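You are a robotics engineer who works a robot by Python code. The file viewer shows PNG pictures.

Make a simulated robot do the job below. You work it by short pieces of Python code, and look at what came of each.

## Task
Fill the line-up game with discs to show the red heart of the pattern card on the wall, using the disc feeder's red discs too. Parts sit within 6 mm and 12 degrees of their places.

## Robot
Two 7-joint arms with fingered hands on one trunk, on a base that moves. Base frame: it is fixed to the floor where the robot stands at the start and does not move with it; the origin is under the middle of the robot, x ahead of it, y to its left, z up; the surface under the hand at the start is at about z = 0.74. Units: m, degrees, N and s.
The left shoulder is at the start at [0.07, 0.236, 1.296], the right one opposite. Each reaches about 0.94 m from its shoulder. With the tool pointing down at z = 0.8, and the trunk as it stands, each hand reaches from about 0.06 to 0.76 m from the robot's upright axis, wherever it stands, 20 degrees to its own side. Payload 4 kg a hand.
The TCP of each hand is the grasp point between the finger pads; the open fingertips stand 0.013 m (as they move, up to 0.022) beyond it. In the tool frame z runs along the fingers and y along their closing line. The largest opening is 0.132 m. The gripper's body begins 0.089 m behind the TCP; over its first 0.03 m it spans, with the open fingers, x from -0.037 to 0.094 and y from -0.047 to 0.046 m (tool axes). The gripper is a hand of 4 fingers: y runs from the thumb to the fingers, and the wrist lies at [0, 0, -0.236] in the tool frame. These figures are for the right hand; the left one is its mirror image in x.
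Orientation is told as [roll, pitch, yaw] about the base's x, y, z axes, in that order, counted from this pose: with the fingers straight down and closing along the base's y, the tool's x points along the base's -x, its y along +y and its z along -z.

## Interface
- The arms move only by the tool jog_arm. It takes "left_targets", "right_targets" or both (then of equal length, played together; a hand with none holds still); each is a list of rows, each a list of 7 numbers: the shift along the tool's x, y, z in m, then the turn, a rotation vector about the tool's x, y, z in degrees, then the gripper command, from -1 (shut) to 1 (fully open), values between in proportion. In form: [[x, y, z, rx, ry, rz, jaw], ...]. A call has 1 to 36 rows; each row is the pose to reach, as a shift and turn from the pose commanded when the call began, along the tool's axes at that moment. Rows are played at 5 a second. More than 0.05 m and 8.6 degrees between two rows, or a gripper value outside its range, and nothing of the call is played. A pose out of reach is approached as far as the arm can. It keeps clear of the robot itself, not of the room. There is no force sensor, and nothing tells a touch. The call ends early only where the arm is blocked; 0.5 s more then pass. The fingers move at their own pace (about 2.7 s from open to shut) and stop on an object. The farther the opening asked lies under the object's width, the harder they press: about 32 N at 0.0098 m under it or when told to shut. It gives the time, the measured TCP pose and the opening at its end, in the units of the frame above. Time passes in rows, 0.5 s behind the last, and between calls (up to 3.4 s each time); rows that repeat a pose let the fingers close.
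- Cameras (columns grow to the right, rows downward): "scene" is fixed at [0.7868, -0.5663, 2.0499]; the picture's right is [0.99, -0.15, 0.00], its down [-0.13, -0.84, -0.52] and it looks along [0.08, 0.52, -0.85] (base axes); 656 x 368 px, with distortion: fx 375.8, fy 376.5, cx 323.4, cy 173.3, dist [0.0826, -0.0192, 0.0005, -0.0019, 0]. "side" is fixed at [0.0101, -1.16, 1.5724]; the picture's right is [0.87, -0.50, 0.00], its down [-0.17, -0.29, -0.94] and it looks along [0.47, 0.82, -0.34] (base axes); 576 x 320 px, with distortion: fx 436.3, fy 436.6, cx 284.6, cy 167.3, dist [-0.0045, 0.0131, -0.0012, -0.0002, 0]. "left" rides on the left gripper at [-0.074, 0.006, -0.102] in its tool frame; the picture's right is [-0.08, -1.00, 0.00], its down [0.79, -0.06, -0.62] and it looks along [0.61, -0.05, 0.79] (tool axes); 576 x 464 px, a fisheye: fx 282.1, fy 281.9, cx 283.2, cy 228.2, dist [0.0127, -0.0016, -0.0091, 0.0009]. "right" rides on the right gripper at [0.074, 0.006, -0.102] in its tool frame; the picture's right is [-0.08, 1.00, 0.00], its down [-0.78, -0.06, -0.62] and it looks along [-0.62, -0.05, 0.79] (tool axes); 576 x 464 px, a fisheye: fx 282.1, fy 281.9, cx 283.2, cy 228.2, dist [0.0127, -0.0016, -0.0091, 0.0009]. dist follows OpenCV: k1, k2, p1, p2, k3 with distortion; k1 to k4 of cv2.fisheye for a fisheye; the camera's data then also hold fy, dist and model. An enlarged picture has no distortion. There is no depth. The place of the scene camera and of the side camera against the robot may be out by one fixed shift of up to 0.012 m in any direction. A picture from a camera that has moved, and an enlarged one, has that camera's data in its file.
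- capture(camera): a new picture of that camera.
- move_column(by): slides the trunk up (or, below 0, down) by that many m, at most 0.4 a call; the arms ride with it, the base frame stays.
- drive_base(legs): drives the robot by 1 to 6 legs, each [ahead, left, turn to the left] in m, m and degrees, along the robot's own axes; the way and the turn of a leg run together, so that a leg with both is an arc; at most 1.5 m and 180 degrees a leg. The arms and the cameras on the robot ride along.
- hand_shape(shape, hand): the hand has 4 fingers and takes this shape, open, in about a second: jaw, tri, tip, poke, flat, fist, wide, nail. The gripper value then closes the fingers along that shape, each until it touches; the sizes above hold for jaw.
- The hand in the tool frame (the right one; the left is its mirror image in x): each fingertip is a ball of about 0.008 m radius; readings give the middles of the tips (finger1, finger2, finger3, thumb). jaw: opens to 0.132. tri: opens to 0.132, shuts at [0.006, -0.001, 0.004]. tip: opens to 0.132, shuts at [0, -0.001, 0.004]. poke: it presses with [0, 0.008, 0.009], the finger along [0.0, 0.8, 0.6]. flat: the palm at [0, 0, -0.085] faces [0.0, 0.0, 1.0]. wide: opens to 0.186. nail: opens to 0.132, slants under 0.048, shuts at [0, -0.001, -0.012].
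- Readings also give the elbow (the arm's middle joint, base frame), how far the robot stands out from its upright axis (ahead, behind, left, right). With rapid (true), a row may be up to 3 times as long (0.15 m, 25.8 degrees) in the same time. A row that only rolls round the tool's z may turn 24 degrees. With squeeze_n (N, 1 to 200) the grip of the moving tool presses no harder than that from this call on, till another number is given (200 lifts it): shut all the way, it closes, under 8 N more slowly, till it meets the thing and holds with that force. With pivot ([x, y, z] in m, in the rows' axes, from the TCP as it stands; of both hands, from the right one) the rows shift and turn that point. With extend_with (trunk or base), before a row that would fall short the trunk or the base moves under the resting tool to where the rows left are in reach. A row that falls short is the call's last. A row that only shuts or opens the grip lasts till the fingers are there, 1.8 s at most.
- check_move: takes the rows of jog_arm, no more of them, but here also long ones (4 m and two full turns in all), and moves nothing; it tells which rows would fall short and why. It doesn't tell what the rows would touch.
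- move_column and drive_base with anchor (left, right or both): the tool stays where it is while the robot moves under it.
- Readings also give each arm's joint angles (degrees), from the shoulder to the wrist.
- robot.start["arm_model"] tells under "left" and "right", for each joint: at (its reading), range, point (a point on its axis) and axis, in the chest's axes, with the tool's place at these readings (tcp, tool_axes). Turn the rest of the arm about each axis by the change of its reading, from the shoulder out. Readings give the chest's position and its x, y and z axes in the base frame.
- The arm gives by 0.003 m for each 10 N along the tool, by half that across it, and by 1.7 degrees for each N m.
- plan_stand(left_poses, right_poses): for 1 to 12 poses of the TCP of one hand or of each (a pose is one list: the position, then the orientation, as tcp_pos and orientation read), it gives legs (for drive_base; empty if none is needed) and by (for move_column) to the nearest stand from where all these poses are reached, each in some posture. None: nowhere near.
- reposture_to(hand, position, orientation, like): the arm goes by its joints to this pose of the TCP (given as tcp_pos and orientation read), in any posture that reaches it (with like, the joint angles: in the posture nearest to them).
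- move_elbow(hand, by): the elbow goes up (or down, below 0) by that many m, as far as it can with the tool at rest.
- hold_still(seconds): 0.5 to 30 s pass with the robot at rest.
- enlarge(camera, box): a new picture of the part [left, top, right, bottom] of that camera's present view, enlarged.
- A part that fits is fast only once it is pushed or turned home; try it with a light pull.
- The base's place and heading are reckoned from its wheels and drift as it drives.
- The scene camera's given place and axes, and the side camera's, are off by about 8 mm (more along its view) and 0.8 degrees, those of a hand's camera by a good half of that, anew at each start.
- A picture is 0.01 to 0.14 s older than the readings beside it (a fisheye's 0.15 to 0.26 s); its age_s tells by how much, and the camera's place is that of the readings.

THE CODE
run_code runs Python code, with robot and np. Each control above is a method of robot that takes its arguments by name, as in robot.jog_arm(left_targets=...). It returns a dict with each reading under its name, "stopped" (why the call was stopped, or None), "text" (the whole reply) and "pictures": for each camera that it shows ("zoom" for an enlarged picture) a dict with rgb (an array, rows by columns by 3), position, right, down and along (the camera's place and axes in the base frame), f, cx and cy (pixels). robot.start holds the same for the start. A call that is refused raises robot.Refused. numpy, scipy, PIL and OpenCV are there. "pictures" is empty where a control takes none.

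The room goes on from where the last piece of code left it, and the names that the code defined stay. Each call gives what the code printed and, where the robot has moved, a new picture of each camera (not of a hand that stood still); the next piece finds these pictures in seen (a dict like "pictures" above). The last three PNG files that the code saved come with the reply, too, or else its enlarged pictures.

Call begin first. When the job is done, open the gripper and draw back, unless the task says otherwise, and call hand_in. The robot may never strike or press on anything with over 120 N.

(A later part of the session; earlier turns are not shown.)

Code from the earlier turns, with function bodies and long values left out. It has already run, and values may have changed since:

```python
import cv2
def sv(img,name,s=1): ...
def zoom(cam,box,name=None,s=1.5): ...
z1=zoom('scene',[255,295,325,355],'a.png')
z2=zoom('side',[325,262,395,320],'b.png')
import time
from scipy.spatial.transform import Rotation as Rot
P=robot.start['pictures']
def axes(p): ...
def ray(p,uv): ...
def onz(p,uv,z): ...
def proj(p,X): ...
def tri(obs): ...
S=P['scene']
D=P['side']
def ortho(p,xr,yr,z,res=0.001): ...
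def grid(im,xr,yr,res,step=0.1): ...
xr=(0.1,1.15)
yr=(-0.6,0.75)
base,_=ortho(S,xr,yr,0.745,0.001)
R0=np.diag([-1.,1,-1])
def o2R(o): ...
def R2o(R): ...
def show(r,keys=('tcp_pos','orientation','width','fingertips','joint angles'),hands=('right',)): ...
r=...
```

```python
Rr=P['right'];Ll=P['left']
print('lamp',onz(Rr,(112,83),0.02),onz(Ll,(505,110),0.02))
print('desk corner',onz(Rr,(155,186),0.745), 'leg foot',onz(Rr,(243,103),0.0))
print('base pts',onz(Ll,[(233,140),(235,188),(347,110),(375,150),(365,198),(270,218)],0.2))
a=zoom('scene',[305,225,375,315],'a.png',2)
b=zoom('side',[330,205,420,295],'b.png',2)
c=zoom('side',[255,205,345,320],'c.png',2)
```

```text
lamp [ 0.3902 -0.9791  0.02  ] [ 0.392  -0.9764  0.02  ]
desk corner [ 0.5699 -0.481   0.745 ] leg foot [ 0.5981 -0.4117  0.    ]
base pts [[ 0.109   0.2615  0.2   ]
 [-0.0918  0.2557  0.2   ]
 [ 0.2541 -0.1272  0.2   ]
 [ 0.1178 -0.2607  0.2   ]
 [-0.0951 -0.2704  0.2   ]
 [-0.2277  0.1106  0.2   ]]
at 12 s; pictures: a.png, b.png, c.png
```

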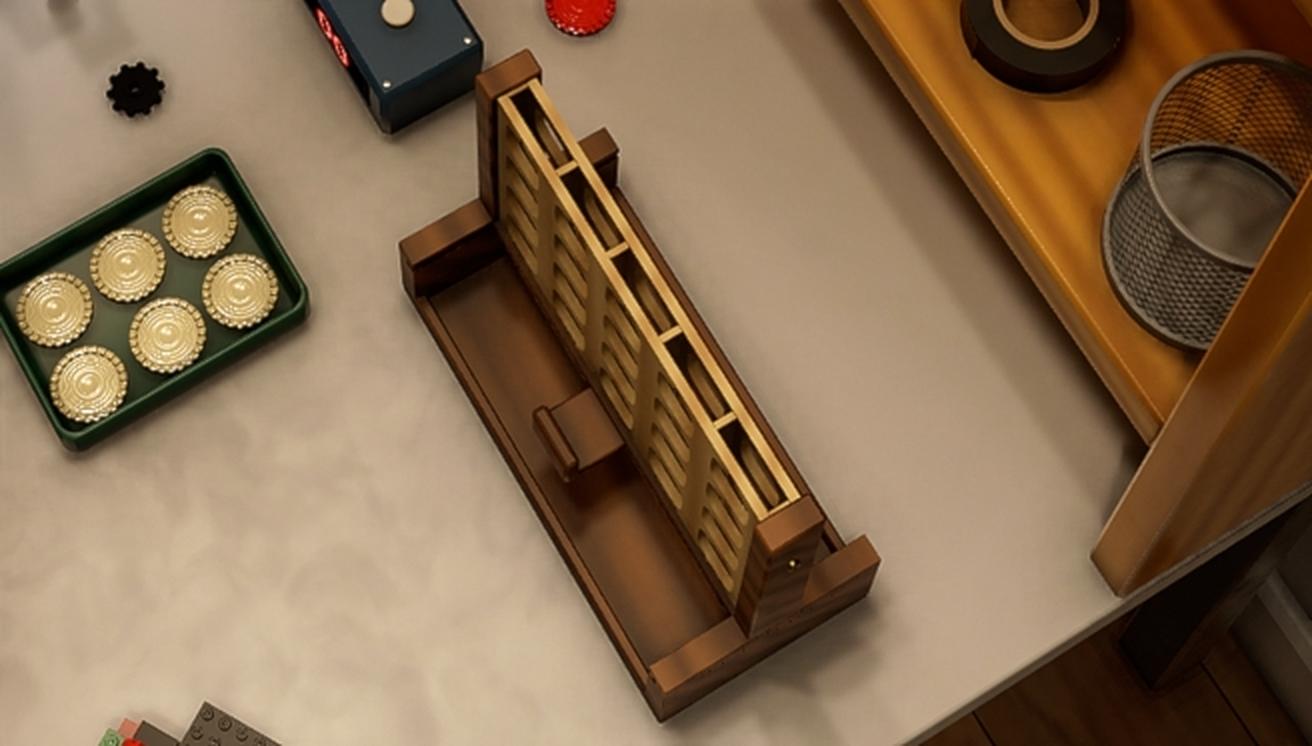

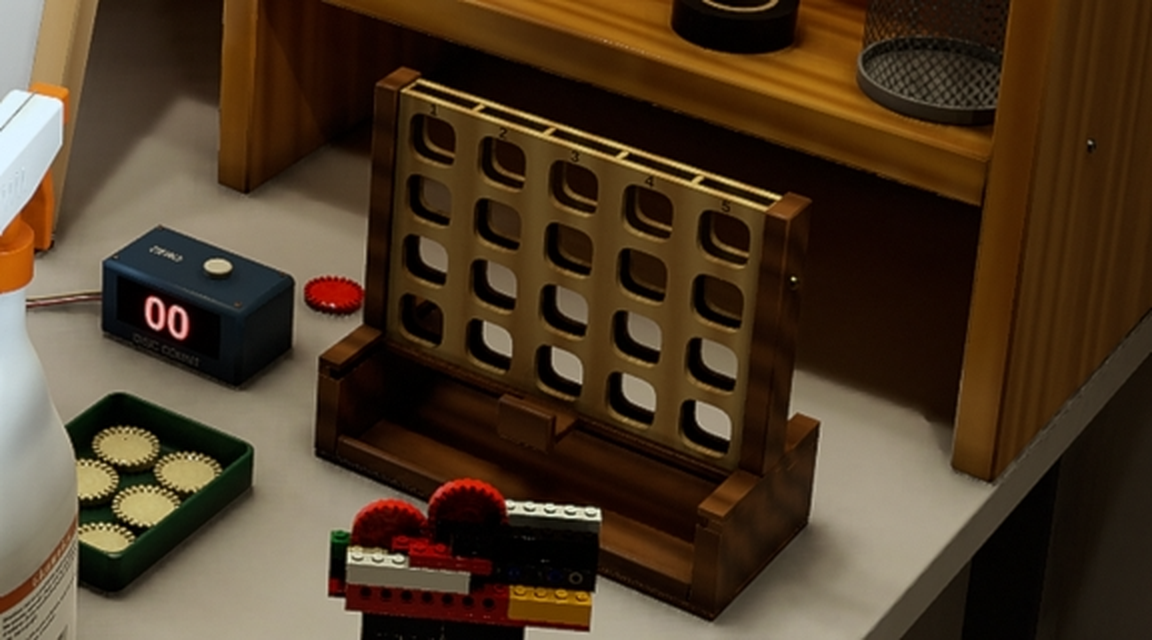

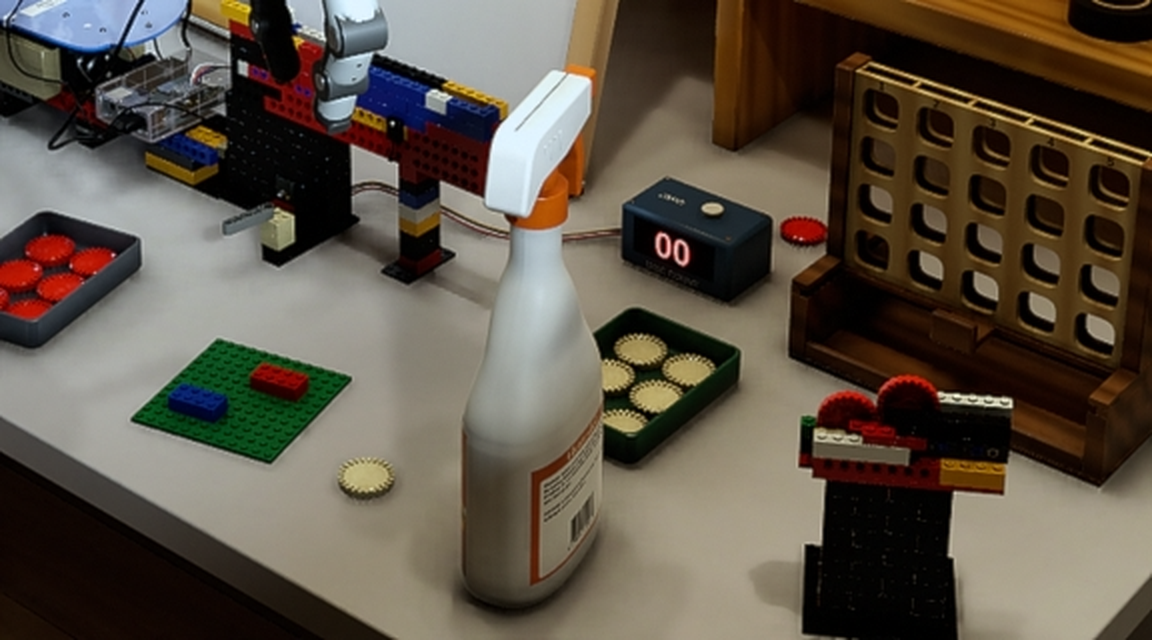

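```python
def T(*obs):
    return tri([(p,(np.array(uv)+0.5)/s-0.5) for p,uv,s in obs])
for n,ua,ub in [('d12',(567,168),(479,108)),('d23',(616,250),(549,131)),('d34',(669,335),(621,156)),('d45',(724,421),(697,181)),('post L',(508,72),(398,77)),('post R',(790,523),(789,205)),('base FL',(400,243),(319,356)),('base FR top',(648,668),(697,508)),('base FR bot',(661,721),(712,620)),('red',(580,2),(334,291)),('tray corner',(305,297),(253,445)),('tray corner2',(214,150),(118,394)),('cream',(199,219),(126,444))]:
    print(n,T((a,ua,2),(b,ub,2)))
print('feeder green',T((z1,(347,185),1.5),(z2,(281,151),1.5)))
print('feeder white end',T((z1,(623,310),1.5),(z2,(575,123),1.5)))
print('feeder white 1',T((z1,(339,242),1.5),(z2,(302,175),1.5)))
print('bottle nozzle',tri([(S,(243.5,259)),(D,(301.5,219))]), 'bottle back',tri([(S,(221,281)),(D,(286.5,232))]))
```

```text
d12 (array([ 0.8754, -0.1503,  0.9239]), [0.0061, 0.0061])
d23 (array([ 0.8882, -0.1845,  0.9237]), [0.0063, 0.0063])
d34 (array([ 0.9017, -0.2184,  0.9225]), [0.0062, 0.0062])
d45 (array([ 0.9158, -0.2523,  0.9216]), [0.0064, 0.0064])
post L (array([ 0.8592, -0.1102,  0.9269]), [0.0059, 0.0059])
post R (array([ 0.9318, -0.2922,  0.9238]), [0.0066, 0.0066])
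base FL (array([ 0.8114, -0.1228,  0.7958]), [0.0049, 0.0049])
base FR top (array([ 0.8829, -0.3042,  0.7919]), [0.0056, 0.0056])
base FR bot (array([ 0.8886, -0.3137,  0.7373]), [0.0058, 0.0058])
red (array([ 0.9068, -0.0087,  0.7477]), [0.0059, 0.0059])
tray corner (array([ 0.7699, -0.1283,  0.7629]), [0.0052, 0.0052])
tray corner2 (array([ 0.7393, -0.0581,  0.7627]), [0.0052, 0.0052])
cream (array([ 0.7288, -0.0829,  0.7512]), [0.0045, 0.0045])
feeder green (array([ 0.6815, -0.3105,  0.8492]), [0.0039, 0.0039])
feeder white end (array([ 0.7642, -0.3646,  0.8647]), [0.005, 0.005])
feeder white 1 (array([ 0.6776, -0.3275,  0.8509]), [0.0038, 0.0038])
bottle nozzle (array([ 0.6215, -0.1823,  1.0047]), [0.0054, 0.0054]) bottle back (array([ 0.5522, -0.227 ,  0.9978]), [0.0015, 0.0015])
at 12 s; pictures: none, as the robot has not moved
```

```python
def zoom_at(cam,X,half=None,rad=0.05,name=None,s=1.0,ref=None):
    p=ref if ref is not None else robot.capture(camera=cam)['pictures'][cam]
    uv=proj(p,X); d=np.linalg.norm(np.array(X)-p['position'])
    H,W=p['rgb'].shape[:2]
    h=half or rad/d*p['f']
    box=[max(0,uv[0]-h),max(0,uv[1]-h),min(W,uv[0]+h),min(H,uv[1]+h)]
    return zoom(cam,[int(round(v)) for v in box],name,s)
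pl=zoom_at('left',[0.43,0.18,0.75],rad=0.085)
xr=(0.34,0.52);yr=(0.09,0.29)
im,m=ortho(pl,xr,yr,0.749,0.0002); sv(grid(im,xr,yr,0.0002,0.02),'a.png')
ps=zoom_at('scene',[0.70,-0.107,0.75],rad=0.09)
xr=(0.61,0.79);yr=(-0.2,-0.02)
im,m=ortho(ps,xr,yr,0.749,0.0002); sv(grid(im,xr,yr,0.0002,0.02),'b.png')
pd=zoom_at('side',[0.41,0.2,0.75],rad=0.1,name='c.png',s=2)
```

```text
at 12 s; pictures: a.png, b.png, c.png
```

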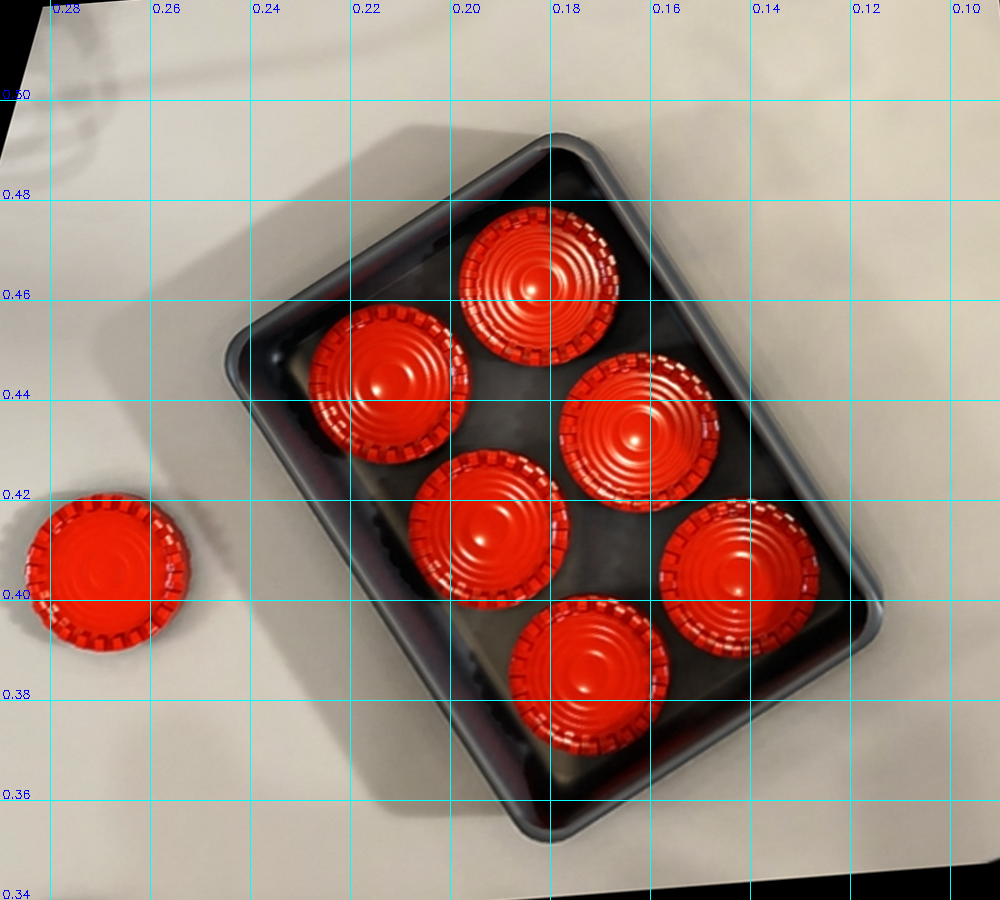

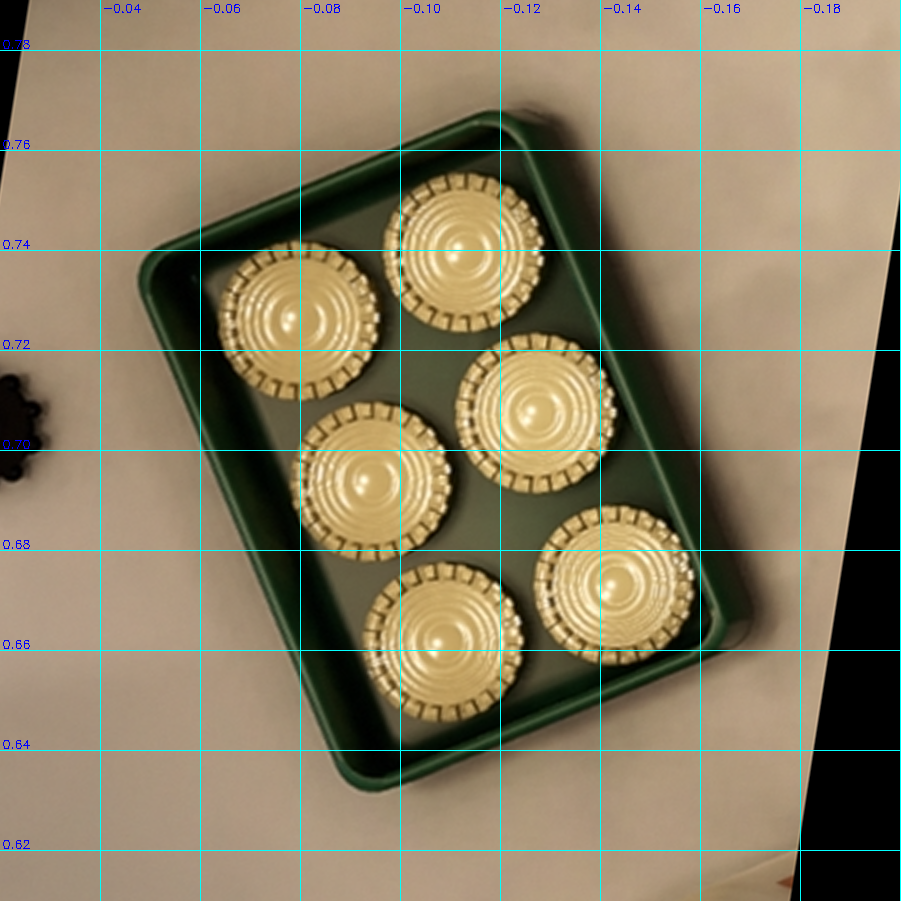

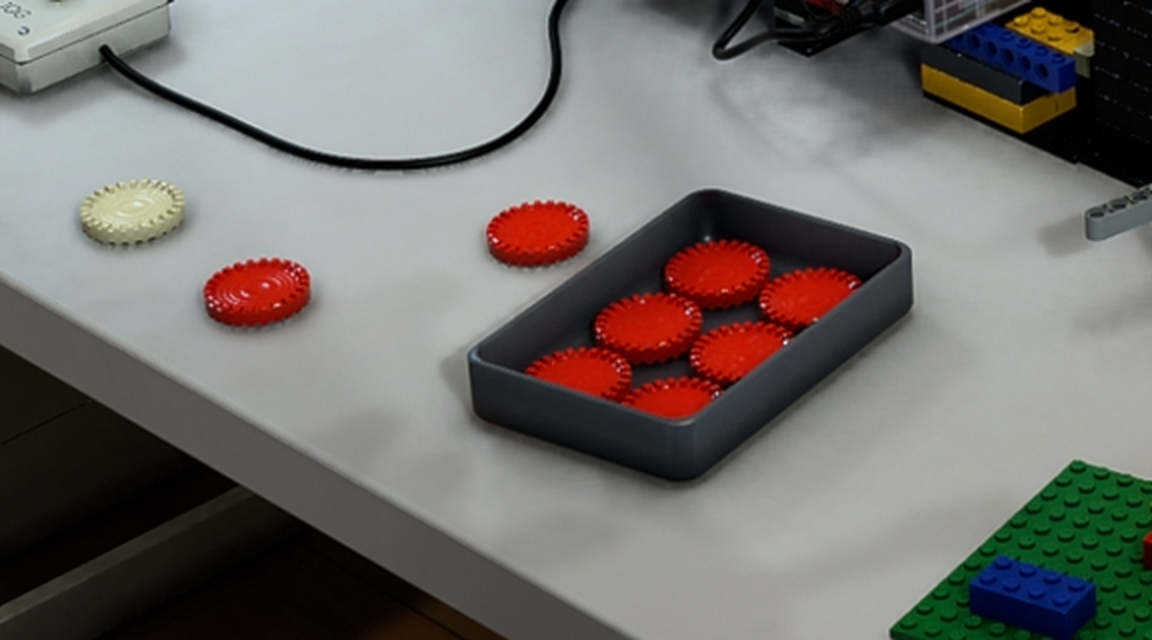

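```python
TH=np.radians(21.5); U=np.array([np.cos(TH),np.sin(TH),0]); V=np.array([-np.sin(TH),np.cos(TH),0]); Z=np.array([0,0,1.])
def uv2w(u,v,z): return u*U+v*V+z*Z
def w2uv(X): X=np.asarray(X); return np.stack([X@U,X@V,X[...,2]],-1)
ST={'r':r,'jaw':{'left':1.0,'right':-0.45}}
def upd(r):
    if 'left_tcp_pos' in r: ST['r']=r
    if r.get('stopped'): print('STOPPED:',r['stopped'])
    return r
def pose(h):
    r=ST['r']; return np.array(r[h+'_tcp_pos'],float),o2R(r[h+'_orientation'])
def w2j(w): return float(np.clip(w/0.066-1,-1,1))
def path(p0,Ra,p1,Rb,step=0.03,astep=7):
    rv=Rot.from_matrix(Ra.T@Rb).as_rotvec()
    n=int(max(1,np.ceil(np.linalg.norm(p1-p0)/step),np.ceil(np.degrees(np.linalg.norm(rv))/astep)))
    return [(p0+(p1-p0)*k/n,Ra@Rot.from_rotvec(rv*k/n).as_matrix()) for k in range(1,n+1)]
def rows_of(h,wps,jaw,base=None):
    p0,Ra=base or pose(h)
    return [list(map(float,Ra.T@(p-p0)))+list(map(float,Rot.from_matrix(Ra.T@R).as_rotvec(degrees=True)))+[float(jaw)] for p,R in wps]
def goto(h,p=None,R=None,w=None,step=0.03,astep=7,hold=1,via=(),**kw):
    p0,Ra=pose(h)
    p=p0 if p is None else np.array(p,float); R=Ra if R is None else R
    if w is not None: ST['jaw'][h]=w2j(w)
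    wps=[];pc,Rc=p0,Ra
    for pv,Rv in list(via)+[(p,R)]:
        wps+=path(pc,Rc,np.array(pv,float),Rv,step,astep);pc,Rc=np.array(pv,float),Rv
    wps+=[wps[-1]]*hold
    while wps:
        ch,wps=wps[:34],wps[34:]
        r=upd(robot.jog_arm(**{h+'_targets':rows_of(h,ch,ST['jaw'][h])},**kw))
        if r['stopped']: break
    q,Rq=pose(h); e=np.linalg.norm(q-p); ea=np.degrees(Rot.from_matrix(Rq.T@R).magnitude())
    if e>0.003 or ea>1.5: print('goto residual',h,q-p,round(ea,1))
    return r
def rel(h,d,**kw): return goto(h,pose(h)[0]+np.array(d,float),**kw)
def down(yaw): return o2R([0,0,yaw])
def st(h):
    r=ST['r'];print(h,'t',r['time_s'],'pos',r[h+'_tcp_pos'],'uv',w2uv(np.array(r[h+'_tcp_pos'])),'ori',r[h+'_orientation'],'w',r[h+'_width'],'q',r[h+'_joint angles'],'elb',w2uv(np.array(r[h+'_elbow'])))
def cap(c): return robot.capture(camera=c)['pictures'][c]
t0=time.time()
rel('left',[-0.03,0.05,0.06]); rel('right',[-0.05,0,0.05]); st('left');st('right')
tgt=uv2w(0.15,-0.2,0); print(tgt)
r=upd(robot.drive_base(legs=[[0,0,21.6],[0,-0.2,0],[0.15,0,0]])); print(r['text']); print(time.time()-t0)
```

```text
left t 15.5 pos [0.3665, 0.1536, 1.1156] uv [0.3973 0.0086 1.1156] ori [0.0, 0.2, 0.0] w 0.1318 q [130.7, 39.5, -107.2, 136.9, -73.6, 28.0, -83.2] elb [0.4341 0.2929 1.4756]
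right t 15.5 pos [0.3745, -0.23, 1.1242] uv [ 0.2641 -0.3513  1.1242] ori [0.0, 0.1, 0.1] w 0.0355 q [135.4, 51.8, -112.8, 136.6, -80.0, 28.6, 81.8] elb [ 0.0488 -0.5431  1.4583]
[ 0.2129 -0.1311  0.    ]
time_s: 19.8
left_tcp_pos: [0.4957, 0.1539, 1.1144]
left_orientation: [0.1, 0.2, 22.0]
left_width: 0.1318
left_shape: jaw
left_fingertips: [[-0.0236, 0.0732, 0.0051], [0.0007, 0.0739, 0.0061], [0.0233, 0.0743, 0.005], [0.0, -0.0763, 0.0048]]
left_joint angles: [130.8, 39.5, -107.2, 136.9, -73.6, 28.1, -83.3]
left_elbow: [0.3222, 0.3857, 1.4768]
right_tcp_pos: [0.6474, -0.1981, 1.1223]
right_orientation: [0.0, 0.2, 21.8]
right_width: 0.0355
right_shape: tip
right_fingertips: [[0.023, 0.102, -0.0119], [0.0, 0.0267, 0.0047], [-0.0228, 0.1022, -0.0122], [0.0, -0.0281, 0.0043]]
right_joint angles: [135.4, 51.8, -112.8, 136.6, -80.0, 28.6, 81.8]
right_elbow: [0.6226, -0.4897, 1.4583]
trunk travel left (down, up): [-0.775, 0.165]
robot x, y, heading: [0.2094, -0.1257, 21.9]
stands out: [0.469, 0.288, 0.507, 0.567]
chest position: [0.2165, -0.125, 1.2959]
chest axes: [[0.9279, 0.3727, -0.0042], [-0.3727, 0.9279, 0.0003], [0.004, 0.0013, 1.0]]
5.72022008895874
at 20 s; pictures: scene, right, left, side
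```

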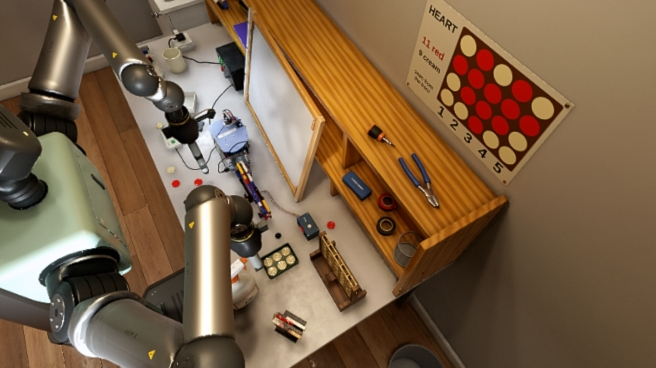

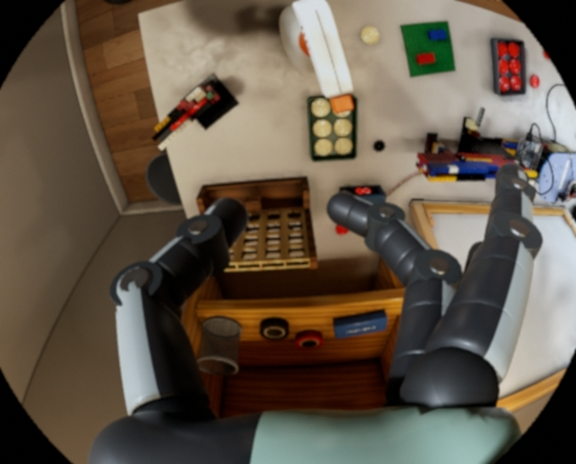

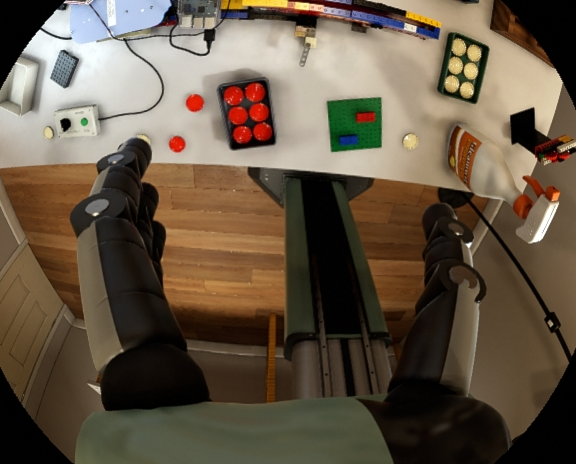

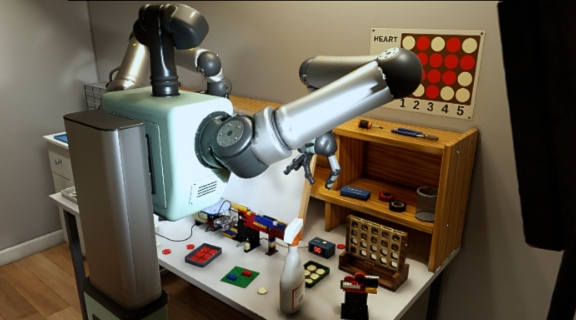

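```python
AM=robot.start['arm_model']
def fk(h,q,r=None):
    r=r or ST['r'];m=AM[h];R=np.eye(3);t=np.zeros(3);pts=[]
    for i in range(7):
        a=np.array(m['axis'][i]);p=np.array(m['point'][i]);pts.append(R@p+t)
        Ri=Rot.from_rotvec(a/np.linalg.norm(a)*np.radians(q[i]-m['at'][i])).as_matrix()
        t=R@(p-Ri@p)+t;R=R@Ri
    C=np.array(r['chest axes']).T;c=np.array(r['chest position'])
    return C@(R@np.array(m['tcp'])+t)+c, C@R@np.array(m['tool_axes']).T, np.array(pts)@C.T+c
for h in ['left','right']:
    p,R,pts=fk(h,ST['r'][h+'_joint angles']);print(p-pose(h)[0],R2o(R),'\n',w2uv(pts))
upd(robot.hand_shape(shape='tip',hand='left'))
def snap(h):
    p=dict(cap(h)); p['tcp'],p['R']=pose(h); p['hand']=h; return p
CL=[]
ctr=np.array([0.36,0.28,0.744])
goto('left',[0.40,0.27,0.98],down(21.5),w=0.10); st('left'); CL.append(snap('left'))
goto('left',[0.41,0.27,0.87],down(21.5)); st('left'); CL.append(snap('left'))
```

```text
[-0.0042 -0.0011  0.0012] [ 0.037   0.0501 21.8606] 
 [[ 0.2202 -0.0323  1.2961]
 [ 0.2197  0.0409  1.2961]
 [ 0.2802  0.1076  1.3485]
 [ 0.442   0.2402  1.4764]
 [ 0.4768 -0.034   1.4213]
 [ 0.5135 -0.0381  1.352 ]
 [ 0.5134 -0.0381  1.297 ]]
[-0.0035 -0.0027  0.0013] [-0.0252 -0.0056 21.8429] 
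 [[ 0.2224 -0.3568  1.2962]
 [ 0.2229 -0.4301  1.2962]
 [ 0.2688 -0.5116  1.342 ]
 [ 0.4002 -0.6839  1.4567]
 [ 0.4883 -0.4176  1.4289]
 [ 0.5255 -0.4228  1.3599]
 [ 0.5255 -0.4228  1.3049]]
goto residual left [ 0.0437 -0.0537  0.0646] 0.5
left t 22.1 pos [0.4437, 0.2163, 1.0446] uv [0.4921 0.0386 1.0446] ori [0.0, 0.1, 22.0] w 0.091 q [115.0, 56.1, -103.3, 144.5, -83.2, 14.1, -92.4] elb [0.4204 0.3164 1.3808]
left t 24.9 pos [0.4115, 0.2696, 0.8705] uv [0.4817 0.1    0.8705] ori [0.1, 0.4, 21.3] w 0.0996 q [98.5, 63.6, -126.5, 133.7, -65.8, -16.4, -115.2] elb [0.3946 0.3444 1.3002]
at 25 s; pictures: scene, left, side
```

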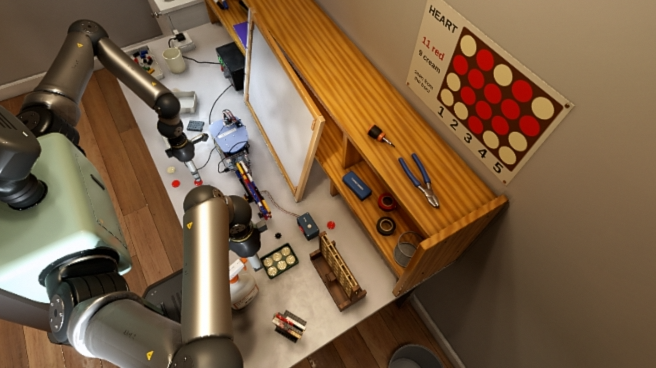

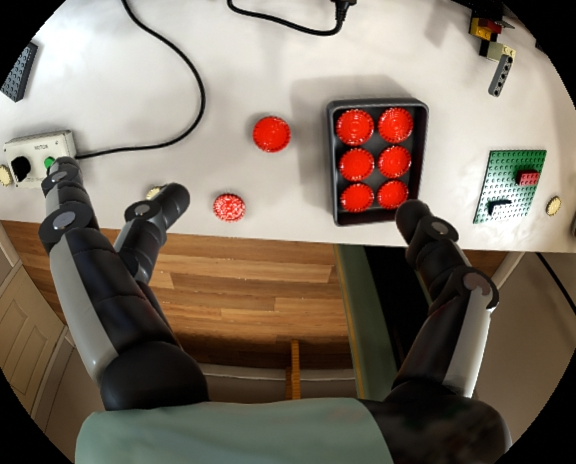

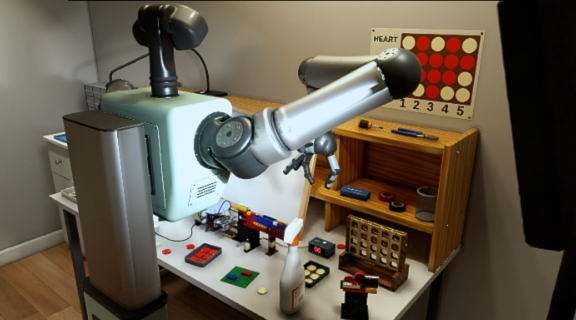

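```python
class Short(Exception): pass
_goto0=goto
def goto(h,p=None,R=None,tol=0.004,**kw):
    p0,Ra=pose(h); p=p0 if p is None else np.array(p,float); R=Ra if R is None else R
    r=_goto0(h,p,R,**kw)
    q,Rq=pose(h)
    if np.linalg.norm(q-p)>tol or np.degrees(Rot.from_matrix(Rq.T@R).magnitude())>3 or r['stopped']:
        print(r['text']); raise Short()
    return r
def chk(h,pts):
    wps=[(np.array(p,float),R) for p,R in pts]
    r=robot.check_move(**{h+'_targets':rows_of(h,wps,ST['jaw'][h])}); return r['text']
def tilt(yaw,pitch=0,roll=0): return o2R([roll,pitch,yaw])
poses=[([0.39,0.29,0.83],tilt(21.5)),([0.40,0.30,0.86],tilt(21.5,-25)),([0.39,0.30,0.86],tilt(-25,-10)),([0.39,0.30,0.85],tilt(-68,0)),([0.38,0.27,0.87],tilt(-110,-15)),([0.39,0.27,0.88],tilt(-68,-15,15)),([0.39,0.30,0.87],tilt(0,-10,-15)),([0.40,0.31,0.86],tilt(60,-10))]
print(chk('left',poses))
```

```text
left hand would fall short: row 3, 4, 5, 6, 7 (row 3: joint 3, 7 at its end (1 is at the shoulder); short by 0.005 m and 16.0 degrees; another posture of the arm reaches the last pose; with extend_with the robot looks for a place from which the rows are in reach)
left fingertips at the last pose, as now bent (base frame): [[0.321, 0.379, 0.876], [0.35, 0.34, 0.854], [0.298, 0.34, 0.868], [0.452, 0.281, 0.856]]
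at 25 s; pictures: scene, side
```

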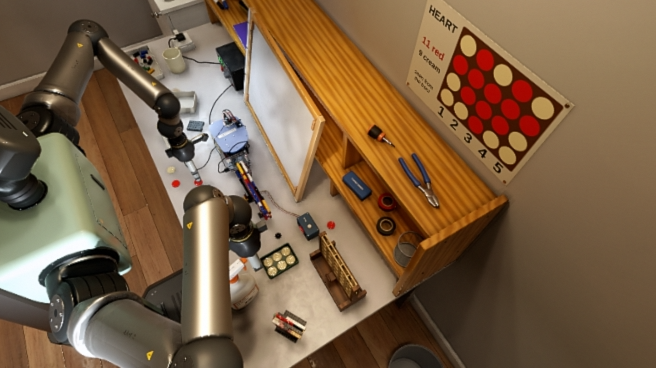

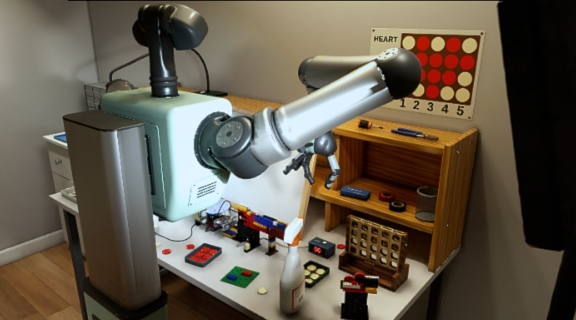

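```python
poses=[([0.39,0.29,0.83],tilt(21.5)),([0.40,0.30,0.86],tilt(21.5,-20)),([0.40,0.31,0.86],tilt(65,-5)),([0.38,0.30,0.85],tilt(111,0)),([0.37,0.29,0.88],tilt(111,-15,10)),([0.37,0.28,0.86],tilt(155,0,0)),([0.37,0.28,0.86],tilt(201,0)),([0.37,0.28,0.87],tilt(201,20)),([0.39,0.28,0.87],tilt(245,10,-10))]
tx=chk('left',poses);print(tx)
if 'short' not in tx:
    for p,R in poses:
        goto('left',p,R,hold=2); st('left'); CL.append(snap('left'))
def mosaic(ims,name,nc=3,s=1):
    ims=[np.asarray(i).astype(np.uint8) for i in ims]
    while len(ims)%nc: ims.append(np.zeros_like(ims[0]))
    sv(np.vstack([np.hstack(ims[i:i+nc]) for i in range(0,len(ims),nc)]),name,s)
mosaic([c['rgb'] for c in CL],'a.png',4,0.7)
```

```text
left hand would fall short: row 8, 9 (row 8: joint 4 at its end (1 is at the shoulder); short by 0.004 m and 6.0 degrees; another posture of the arm reaches the last pose; with extend_with the robot looks for a place from which the rows are in reach)
left fingertips at the last pose, as now bent (base frame): [[0.475, 0.217, 0.861], [0.442, 0.259, 0.855], [0.494, 0.258, 0.869], [0.335, 0.304, 0.876]]
at 25 s; pictures: scene, side, a.png
```

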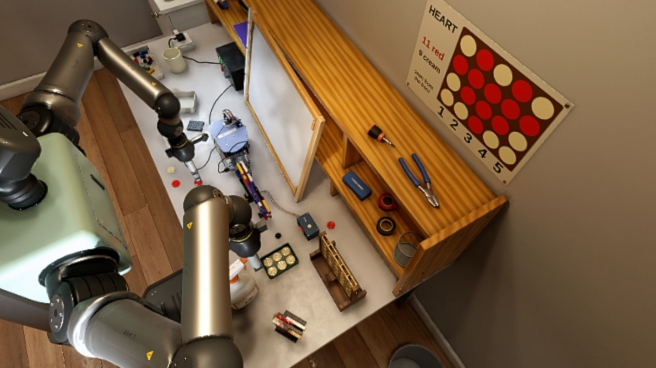

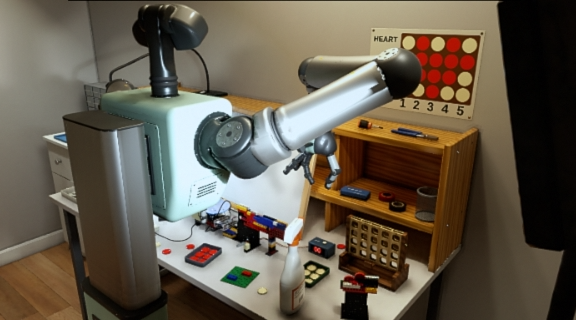

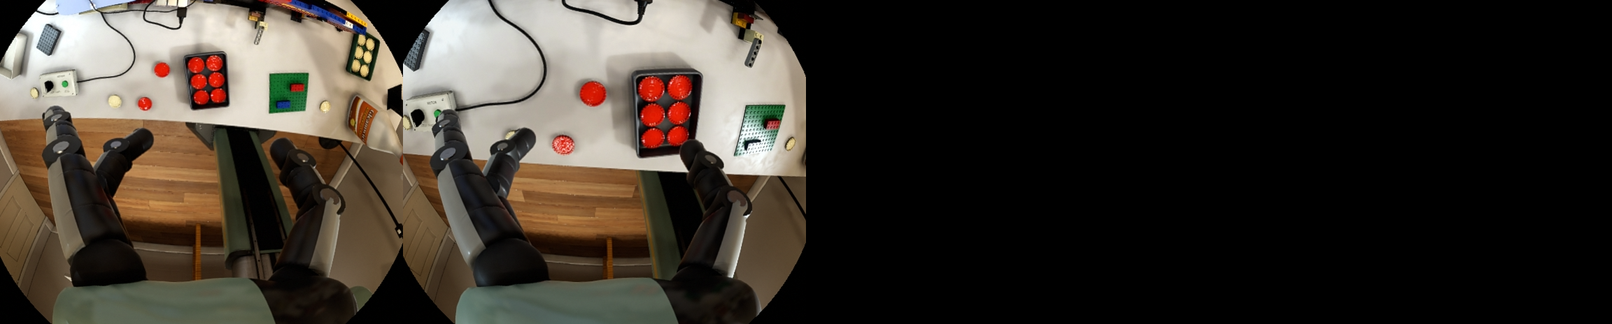

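```python
for p,R in poses[:7]+[([0.39,0.27,0.84],tilt(201,-15))]:
    goto('left',p,R,hold=2); st('left'); CL.append(snap('left'))
mosaic([c['rgb'] for c in CL[2:]],'a.png',4,0.7)
```

```text
left t 25.9 pos [0.3903, 0.2904, 0.8289] uv [0.4696 0.1271 0.8289] ori [-0.2, 0.0, 21.8] w 0.0996 q [88.7, 69.4, -124.1, 129.6, -61.4, -21.9, -125.5] elb [0.366  0.3576 1.2776]
left t 27.3 pos [0.4001, 0.3001, 0.8609] uv [0.4822 0.1326 0.8609] ori [-0.1, -20.1, 21.4] w 0.0996 q [85.6, 85.5, -124.9, 141.1, -44.3, -43.5, -143.5] elb [0.2674 0.3864 1.2746]
left t 29.2 pos [0.3989, 0.3074, 0.861] uv [0.4838 0.1398 0.861 ] ori [0.3, -5.0, 65.2] w 0.0996 q [89.0, 70.9, -117.7, 132.8, -69.7, -24.2, -77.9] elb [0.3553 0.3599 1.2807]
left t 31.1 pos [0.3814, 0.3018, 0.8495] uv [0.4655 0.141  0.8495] ori [-0.2, 0.1, 111.0] w 0.0996 q [84.4, 74.8, -114.7, 131.8, -67.3, -21.0, -37.8] elb [0.3349 0.3678 1.2721]
left t 32.4 pos [0.3686, 0.2892, 0.8809] uv [0.4489 0.134  0.8809] ori [9.8, -14.8, 110.9] w 0.0996 q [94.8, 53.0, -123.6, 132.1, -82.4, -11.4, -11.1] elb [0.4475 0.3059 1.2988]
left t 34.4 pos [0.3721, 0.2806, 0.8591] uv [0.449  0.1247 0.8591] ori [-0.2, -0.2, 155.2] w 0.0996 q [94.6, 72.3, -125.9, 136.6, -66.3, -21.6, 12.7] elb [0.3482 0.3624 1.2857]
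left t 38.8 pos [0.3691, 0.2812, 0.8615] uv [0.4465 0.1264 0.8615] ori [0.3, 0.1, -159.6] w 0.0996 q [97.8, 72.5, -129.0, 137.1, -65.3, -20.8, 57.6] elb [0.3453 0.3661 1.2925]
left t 40.1 pos [0.3887, 0.2694, 0.8392] uv [0.4604 0.1082 0.8392] ori [-0.4, -15.2, -158.7] w 0.0996 q [91.1, 57.7, -123.5, 121.9, -69.3, -3.1, 60.6] elb [0.4299 0.3228 1.2786]
at 40 s; pictures: scene, left, side, a.png
```

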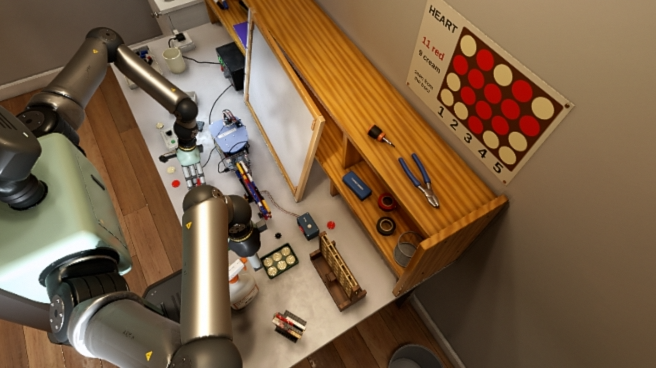

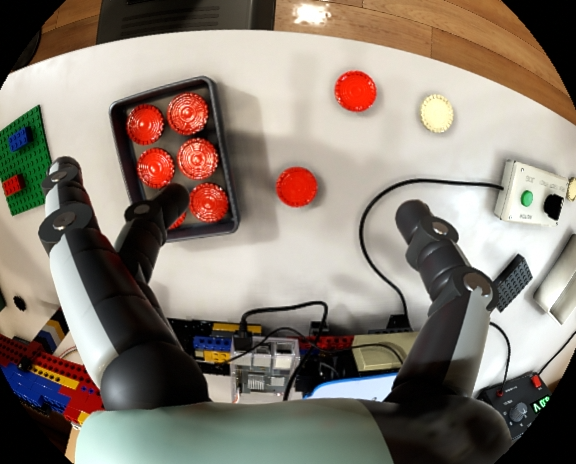

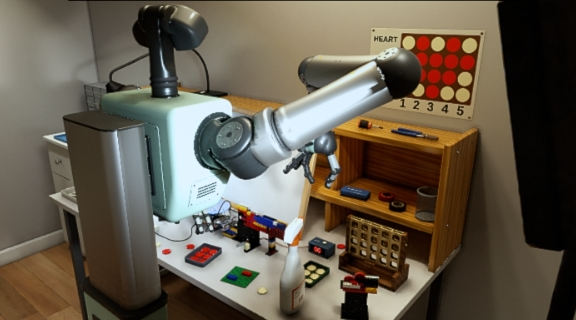

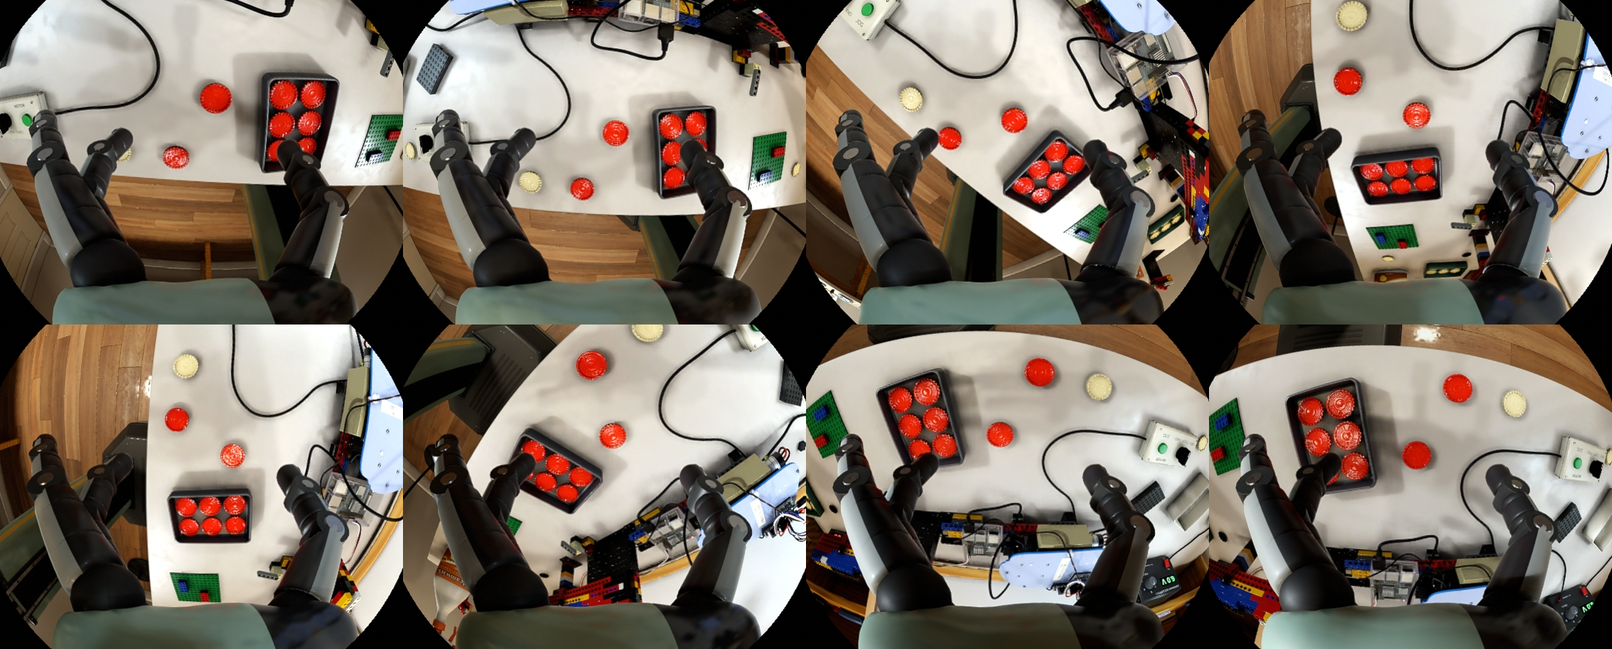

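```python
from scipy.optimize import least_squares
from scipy import ndimage as ndi
def cmask(im,col,thr=None):
    f=cv2.GaussianBlur(im.astype(np.float32),(0,0),1.0);Rc,G,B=f[...,0],f[...,1],f[...,2]
    if col=='r': s=(Rc-np.maximum(G,B))/(Rc+20); return s>(thr or 0.33)
    s=((Rc+G)/2-B)/((Rc+G)/2+20); 
    bg=np.median(np.r_[s[0],s[-1],s[:,0],s[:,-1]]); return (s>bg+(thr or 0.08))&(G>0.72*Rc)&(G>40)
def blob(p,X,col,half=0.032,res=0.0003,dbg=None):
    xr=(X[0]-half,X[0]+half);yr=(X[1]-half,X[1]+half)
    im,m=ortho(p,xr,yr,X[2],res); k=cmask(im,col)&m
    k=ndi.binary_fill_holes(ndi.binary_closing(k,iterations=3)); k=ndi.binary_opening(k,iterations=2)
    L,n=ndi.label(k)
    if n==0: return None
    c0=np.array(k.shape)/2
    best=None
    for i in range(1,n+1):
        ar=(L==i).sum()*res**2
        if ar<3e-4: continue
        d=np.linalg.norm(np.array(ndi.center_of_mass(L==i))-c0)
        if best is None or d<best[0]: best=(d,i)
    if best is None: return None
    kk=(L==best[1]); cnt=cv2.findContours(kk.astype(np.uint8),cv2.RETR_EXTERNAL,cv2.CHAIN_APPROX_NONE)[0][0]
    hull=cv2.convexHull(cnt); M=cv2.moments(hull); cx,cy=M['m10']/M['m00'],M['m01']/M['m00']
    (_,_),(a1,a2),_=cv2.minAreaRect(hull)
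    if dbg is not None:
        d=im.copy(); cv2.polylines(d,[hull],True,(0,255,0),1); dbg.append(cv2.resize(d,(200,200)))
    edge=(not m[ndi.binary_dilation(kk,iterations=4)].all()) or kk[0].any() or kk[-1].any() or kk[:,0].any() or kk[:,-1].any()
    return dict(X=np.array([xr[1]-cy*res,yr[1]-cx*res,X[2]]),dmin=min(a1,a2)*res,dmax=max(a1,a2)*res,sol=kk.sum()/M['m00'],edge=edge)
pts0=[('r',[0.408,0.265,0.744]),('r',[0.322,0.272,0.744]),('c',[0.30,0.34,0.744])]
obsL=[];dbg=[]
for i,c in enumerate(CL):
    for j,(col,X) in enumerate(pts0):
        b_=blob(c,X,col,dbg=dbg)
        if b_ is None: continue
        ok=b_['sol']>0.93 and b_['dmin']>0.029 and not b_['edge']
        print(i,j,b_['X'],round(b_['dmin'],4),round(b_['dmax'],4),round(b_['sol'],2),ok)
        if ok: obsL.append((c,j,proj(c,b_['X'])))
mosaic(dbg,'a.png',7)
def corr(p,e):
    q=dict(p); A=axes(p); A2=A@Rot.from_rotvec(e[3:6]).as_matrix()
    q['position']=np.array(p['position'])+p['R']@e[:3]; q['right'],q['down'],q['along']=A2.T; return q
def calib(obs,X0):
    def f(x):
        e=x[:6];Xs=np.c_[x[7:].reshape(-1,2),np.full(len(X0),x[6])];out=[]
        for c,j,uv in obs:
            q=corr(c,e);v=ray(q,uv)[0];d=Xs[j]-q['position'];out+=list((d-v*(v@d))*1000/0.7)
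        return np.r_[out,e[:3]/0.004,e[3:]/0.008]
    s=least_squares(f,np.r_[np.zeros(6),0.744,np.array(X0)[:,:2].ravel()],x_scale=0.001)
    cov=np.linalg.inv(s.jac.T@s.jac); print('rms mm',0.7*np.sqrt(np.mean(s.fun[:-6]**2)*1.5),'\n',s.x,'\n',np.sqrt(np.diag(cov)))
    return s.x
xL=calib(obsL,[p for _,p in pts0])
```

```text
0 0 [0.4029 0.2775 0.744 ] 0.0325 0.0331 1.01 True
0 1 [0.3162 0.2843 0.744 ] 0.0327 0.033 1.01 True
0 2 [0.2949 0.3526 0.744 ] 0.0322 0.0341 1.0 True
1 0 [0.4026 0.2769 0.744 ] 0.0324 0.0324 1.01 True
1 1 [0.3168 0.2839 0.744 ] 0.0313 0.033 0.99 True
2 0 [0.4036 0.276  0.744 ] 0.0321 0.0324 1.0 True
2 1 [0.3181 0.2827 0.744 ] 0.0312 0.0339 1.0 True
3 0 [0.4009 0.2767 0.744 ] 0.0318 0.0324 1.01 True
3 1 [0.3144 0.2834 0.744 ] 0.0324 0.033 1.0 True
3 2 [0.2926 0.352  0.744 ] 0.0327 0.0347 1.0 True
4 0 [0.4032 0.2817 0.744 ] 0.0303 0.0318 1.01 True
4 1 [0.3167 0.2887 0.744 ] 0.0303 0.0339 1.0 True
4 2 [0.2957 0.3569 0.744 ] 0.0303 0.0339 1.0 True
5 0 [0.4001 0.2837 0.744 ] 0.0273 0.0321 1.01 False
5 1 [0.3135 0.2904 0.744 ] 0.0276 0.0318 1.01 False
5 2 [0.2923 0.3586 0.744 ] 0.0273 0.033 1.01 False
6 0 [0.4002 0.2847 0.744 ] 0.0249 0.0318 0.99 False
6 1 [0.314  0.2915 0.744 ] 0.0258 0.0318 1.01 False
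6 2 [0.2931 0.3595 0.744 ] 0.0255 0.033 1.01 False
7 0 [0.397  0.2847 0.744 ] 0.0252 0.0327 1.01 False
7 1 [0.3109 0.2916 0.744 ] 0.0255 0.0315 1.01 False
7 2 [0.2946 0.3582 0.744 ] 0.0199 0.0292 1.0 False
8 0 [0.3919 0.2827 0.744 ] 0.0285 0.0309 1.01 False
8 1 [0.3055 0.2898 0.744 ] 0.0285 0.03 1.01 False
8 2 [0.284  0.3574 0.744 ] 0.0294 0.0306 1.01 True
9 0 [0.3924 0.2832 0.744 ] 0.0279 0.0315 1.01 False
9 1 [0.3058 0.2902 0.744 ] 0.0279 0.0303 1.01 False
9 2 [0.2844 0.3579 0.744 ] 0.0285 0.0312 1.01 False
rms mm 0.3794852504981134 
 [ 0.0042  0.0064  0.0027  0.0011  0.0073 -0.0024  0.739   0.3971  0.2797  0.3103  0.2862  0.2885  0.3549] 
 [0.0017 0.0011 0.0017 0.0041 0.0044 0.0047 0.0024 0.0005 0.0005 0.001  0.0006 0.0011 0.001 ]
at 40 s; pictures: a.png
```

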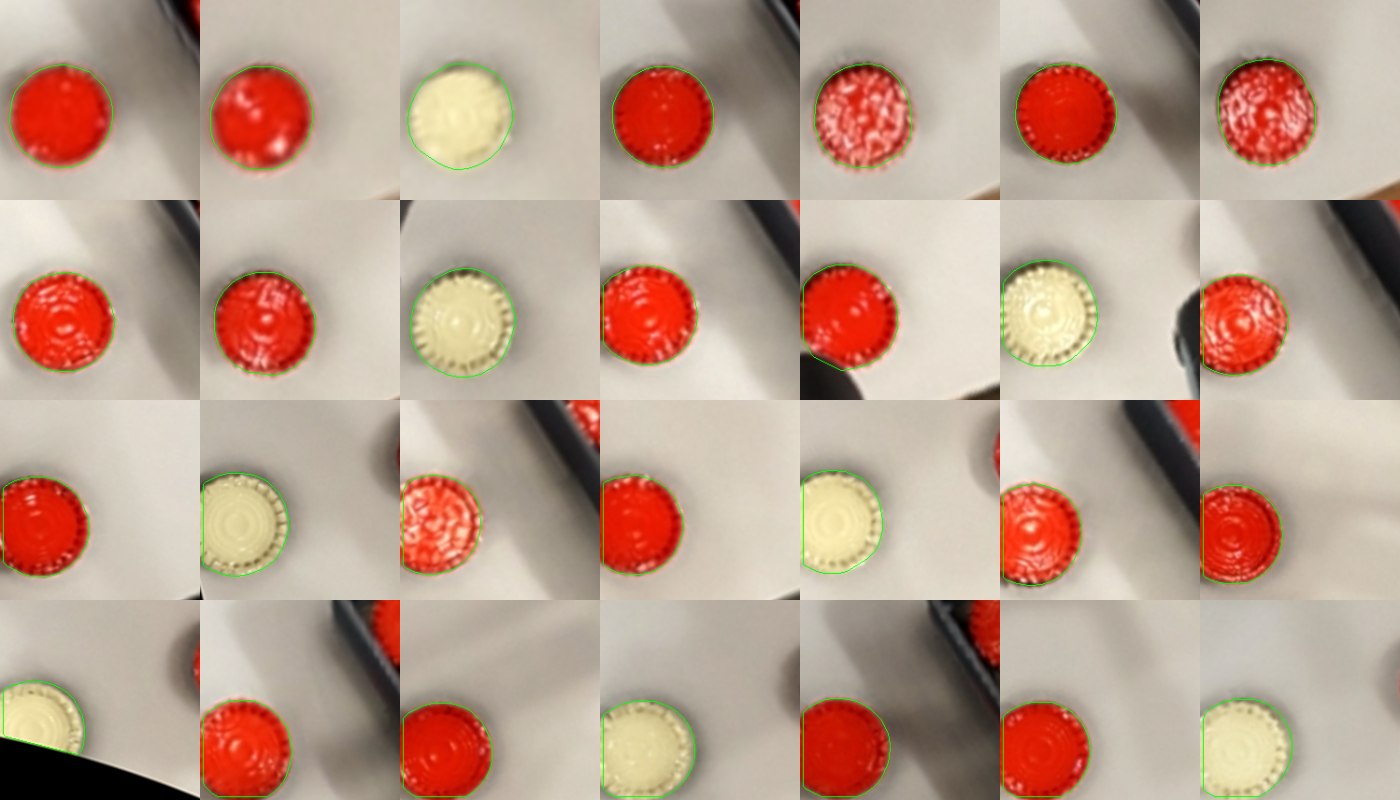

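```python
def collect(CL,pts0,dbg=None):
    obs=[]
    for i,c in enumerate(CL):
        for j,(col,X) in enumerate(pts0):
            b_=blob(c,X,col,dbg=dbg)
            if b_ is None: continue
            b2=blob(c,b_['X'],col)
            if b2 is None: continue
            if b2['sol']>0.93 and b2['dmin']>0.0305 and b2['dmax']<0.037 and not b2['edge']: obs.append((c,j,proj(c,b2['X'])))
    return obs
pts0=[('r',[0.397,0.28,0.742]),('r',[0.311,0.286,0.742]),('c',[0.289,0.355,0.742])]
obsL=collect(CL,pts0);print(len(obsL))
xL=calib(obsL,[p for _,p in pts0])
for c,j,uv in obsL: print(j,onz(corr(c,xL[:6]),uv,xL[6])[:2]-xL[7+2*j:9+2*j],end='; ')
```

```text
26
rms mm 0.5860682366011085 
 [ 0.0036  0.006   0.0012 -0.0013  0.0024  0.0005  0.7426  0.3971  0.2805  0.3107  0.2873  0.289   0.3558] 
 [0.0013 0.0008 0.0012 0.0035 0.0033 0.004  0.0016 0.0002 0.0002 0.0007 0.0004 0.0009 0.0008]
0 [ 0.0001 -0.    ]; 1 [-0.0002 -0.    ]; 2 [ 0.0001 -0.0003]; 0 [-0.0001 -0.0001]; 1 [0.0002 0.    ]; 0 [ 0.0009 -0.0009]; 1 [ 0.0016 -0.0011]; 0 [-0.001   0.0002]; 1 [-0.0008  0.    ]; 2 [-0.0007 -0.0002]; 0 [-0.0002  0.0007]; 1 [-0.0004  0.0007]; 2 [0.0003 0.0005]; 0 [-0.0006 -0.0007]; 1 [-0.0009 -0.0009]; 0 [-0.0006  0.001 ]; 1 [-0.0005  0.001 ]; 2 [0.0002 0.0007]; 0 [ 0.0012 -0.    ]; 1 [0.0014 0.0001]; 0 [ 0.0001 -0.0003]; 1 [-0.0001 -0.0001]; 2 [-0.     -0.0006]; 0 [0.0003 0.0004]; 1 [-0.0001  0.0002]; 2 [ 0.0002 -0.0003];
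at 40 s; pictures: none, as the robot has not moved
```

```python
E={'left':xL[:6].copy(),'right':np.zeros(6)}
def csnap(h): return corr(snap(h),E[h])
def hzoom(h,X,rad=0.04,name=None,s=1.0):
    p=csnap(h); z=dict(zoom_at(h,X,rad=rad,name=name,s=s,ref=p)); z['tcp'],z['R']=pose(h)
    # correct the virtual camera as the real one
    p0=snap(h); Cw=axes(p)@np.linalg.inv(axes(p0)); z['position']=p['position']; z['right'],z['down'],z['along']=(Cw@axes(z)).T
    return z
def tips(h):
    p,R=pose(h); return p+np.array(ST['r'][h+'_fingertips'])@R.T
D0=np.array([0.3971,0.2805,0.7426])
goto('left',[D0[0],D0[1],0.80],down(111.5),w=0.046,hold=3)
c=csnap('left'); print(blob(c,D0,'r'))
goto('left',[D0[0],D0[1],0.765],step=0.01,hold=2); st('left')
c=csnap('left'); print(blob(c,D0,'r')); print(tips('left'),ST['r']['left_fingertips'])
z=hzoom('left',D0,0.05,'a.png',1.3)
pd=zoom_at('side',D0+[0,0,0.02],rad=0.07,name='b.png',s=2)
```

```text
{'X': array([0.3972, 0.2798, 0.7426]), 'dmin': 0.03207651672363281, 'dmax': 0.032713604736328124, 'sol': np.float64(1.0046406216274553), 'edge': np.False_}
left t 44.7 pos [0.398, 0.2797, 0.7662] uv [0.4728 0.1144 0.7662] ori [0.0, 0.0, 111.7] w 0.0465 q [78.2, 62.6, -123.6, 121.1, -52.7, -26.1, -38.9] elb [0.3921 0.3395 1.2408]
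{'X': array([0.3979, 0.282 , 0.7426]), 'dmin': 0.031799999999999995, 'dmax': 0.0336, 'sol': np.float64(1.0024494142705005), 'edge': np.False_}
[[0.2948 0.2626 0.7782]
 [0.3693 0.2682 0.7614]
 [0.3118 0.2205 0.7784]
 [0.4283 0.2919 0.7633]] [[-0.0223, 0.1022, -0.012], [0.0001, 0.0309, 0.0048], [0.0231, 0.102, -0.0122], [-0.0001, -0.0327, 0.0029]]
at 45 s; pictures: scene, left, side, a.png, b.png
```

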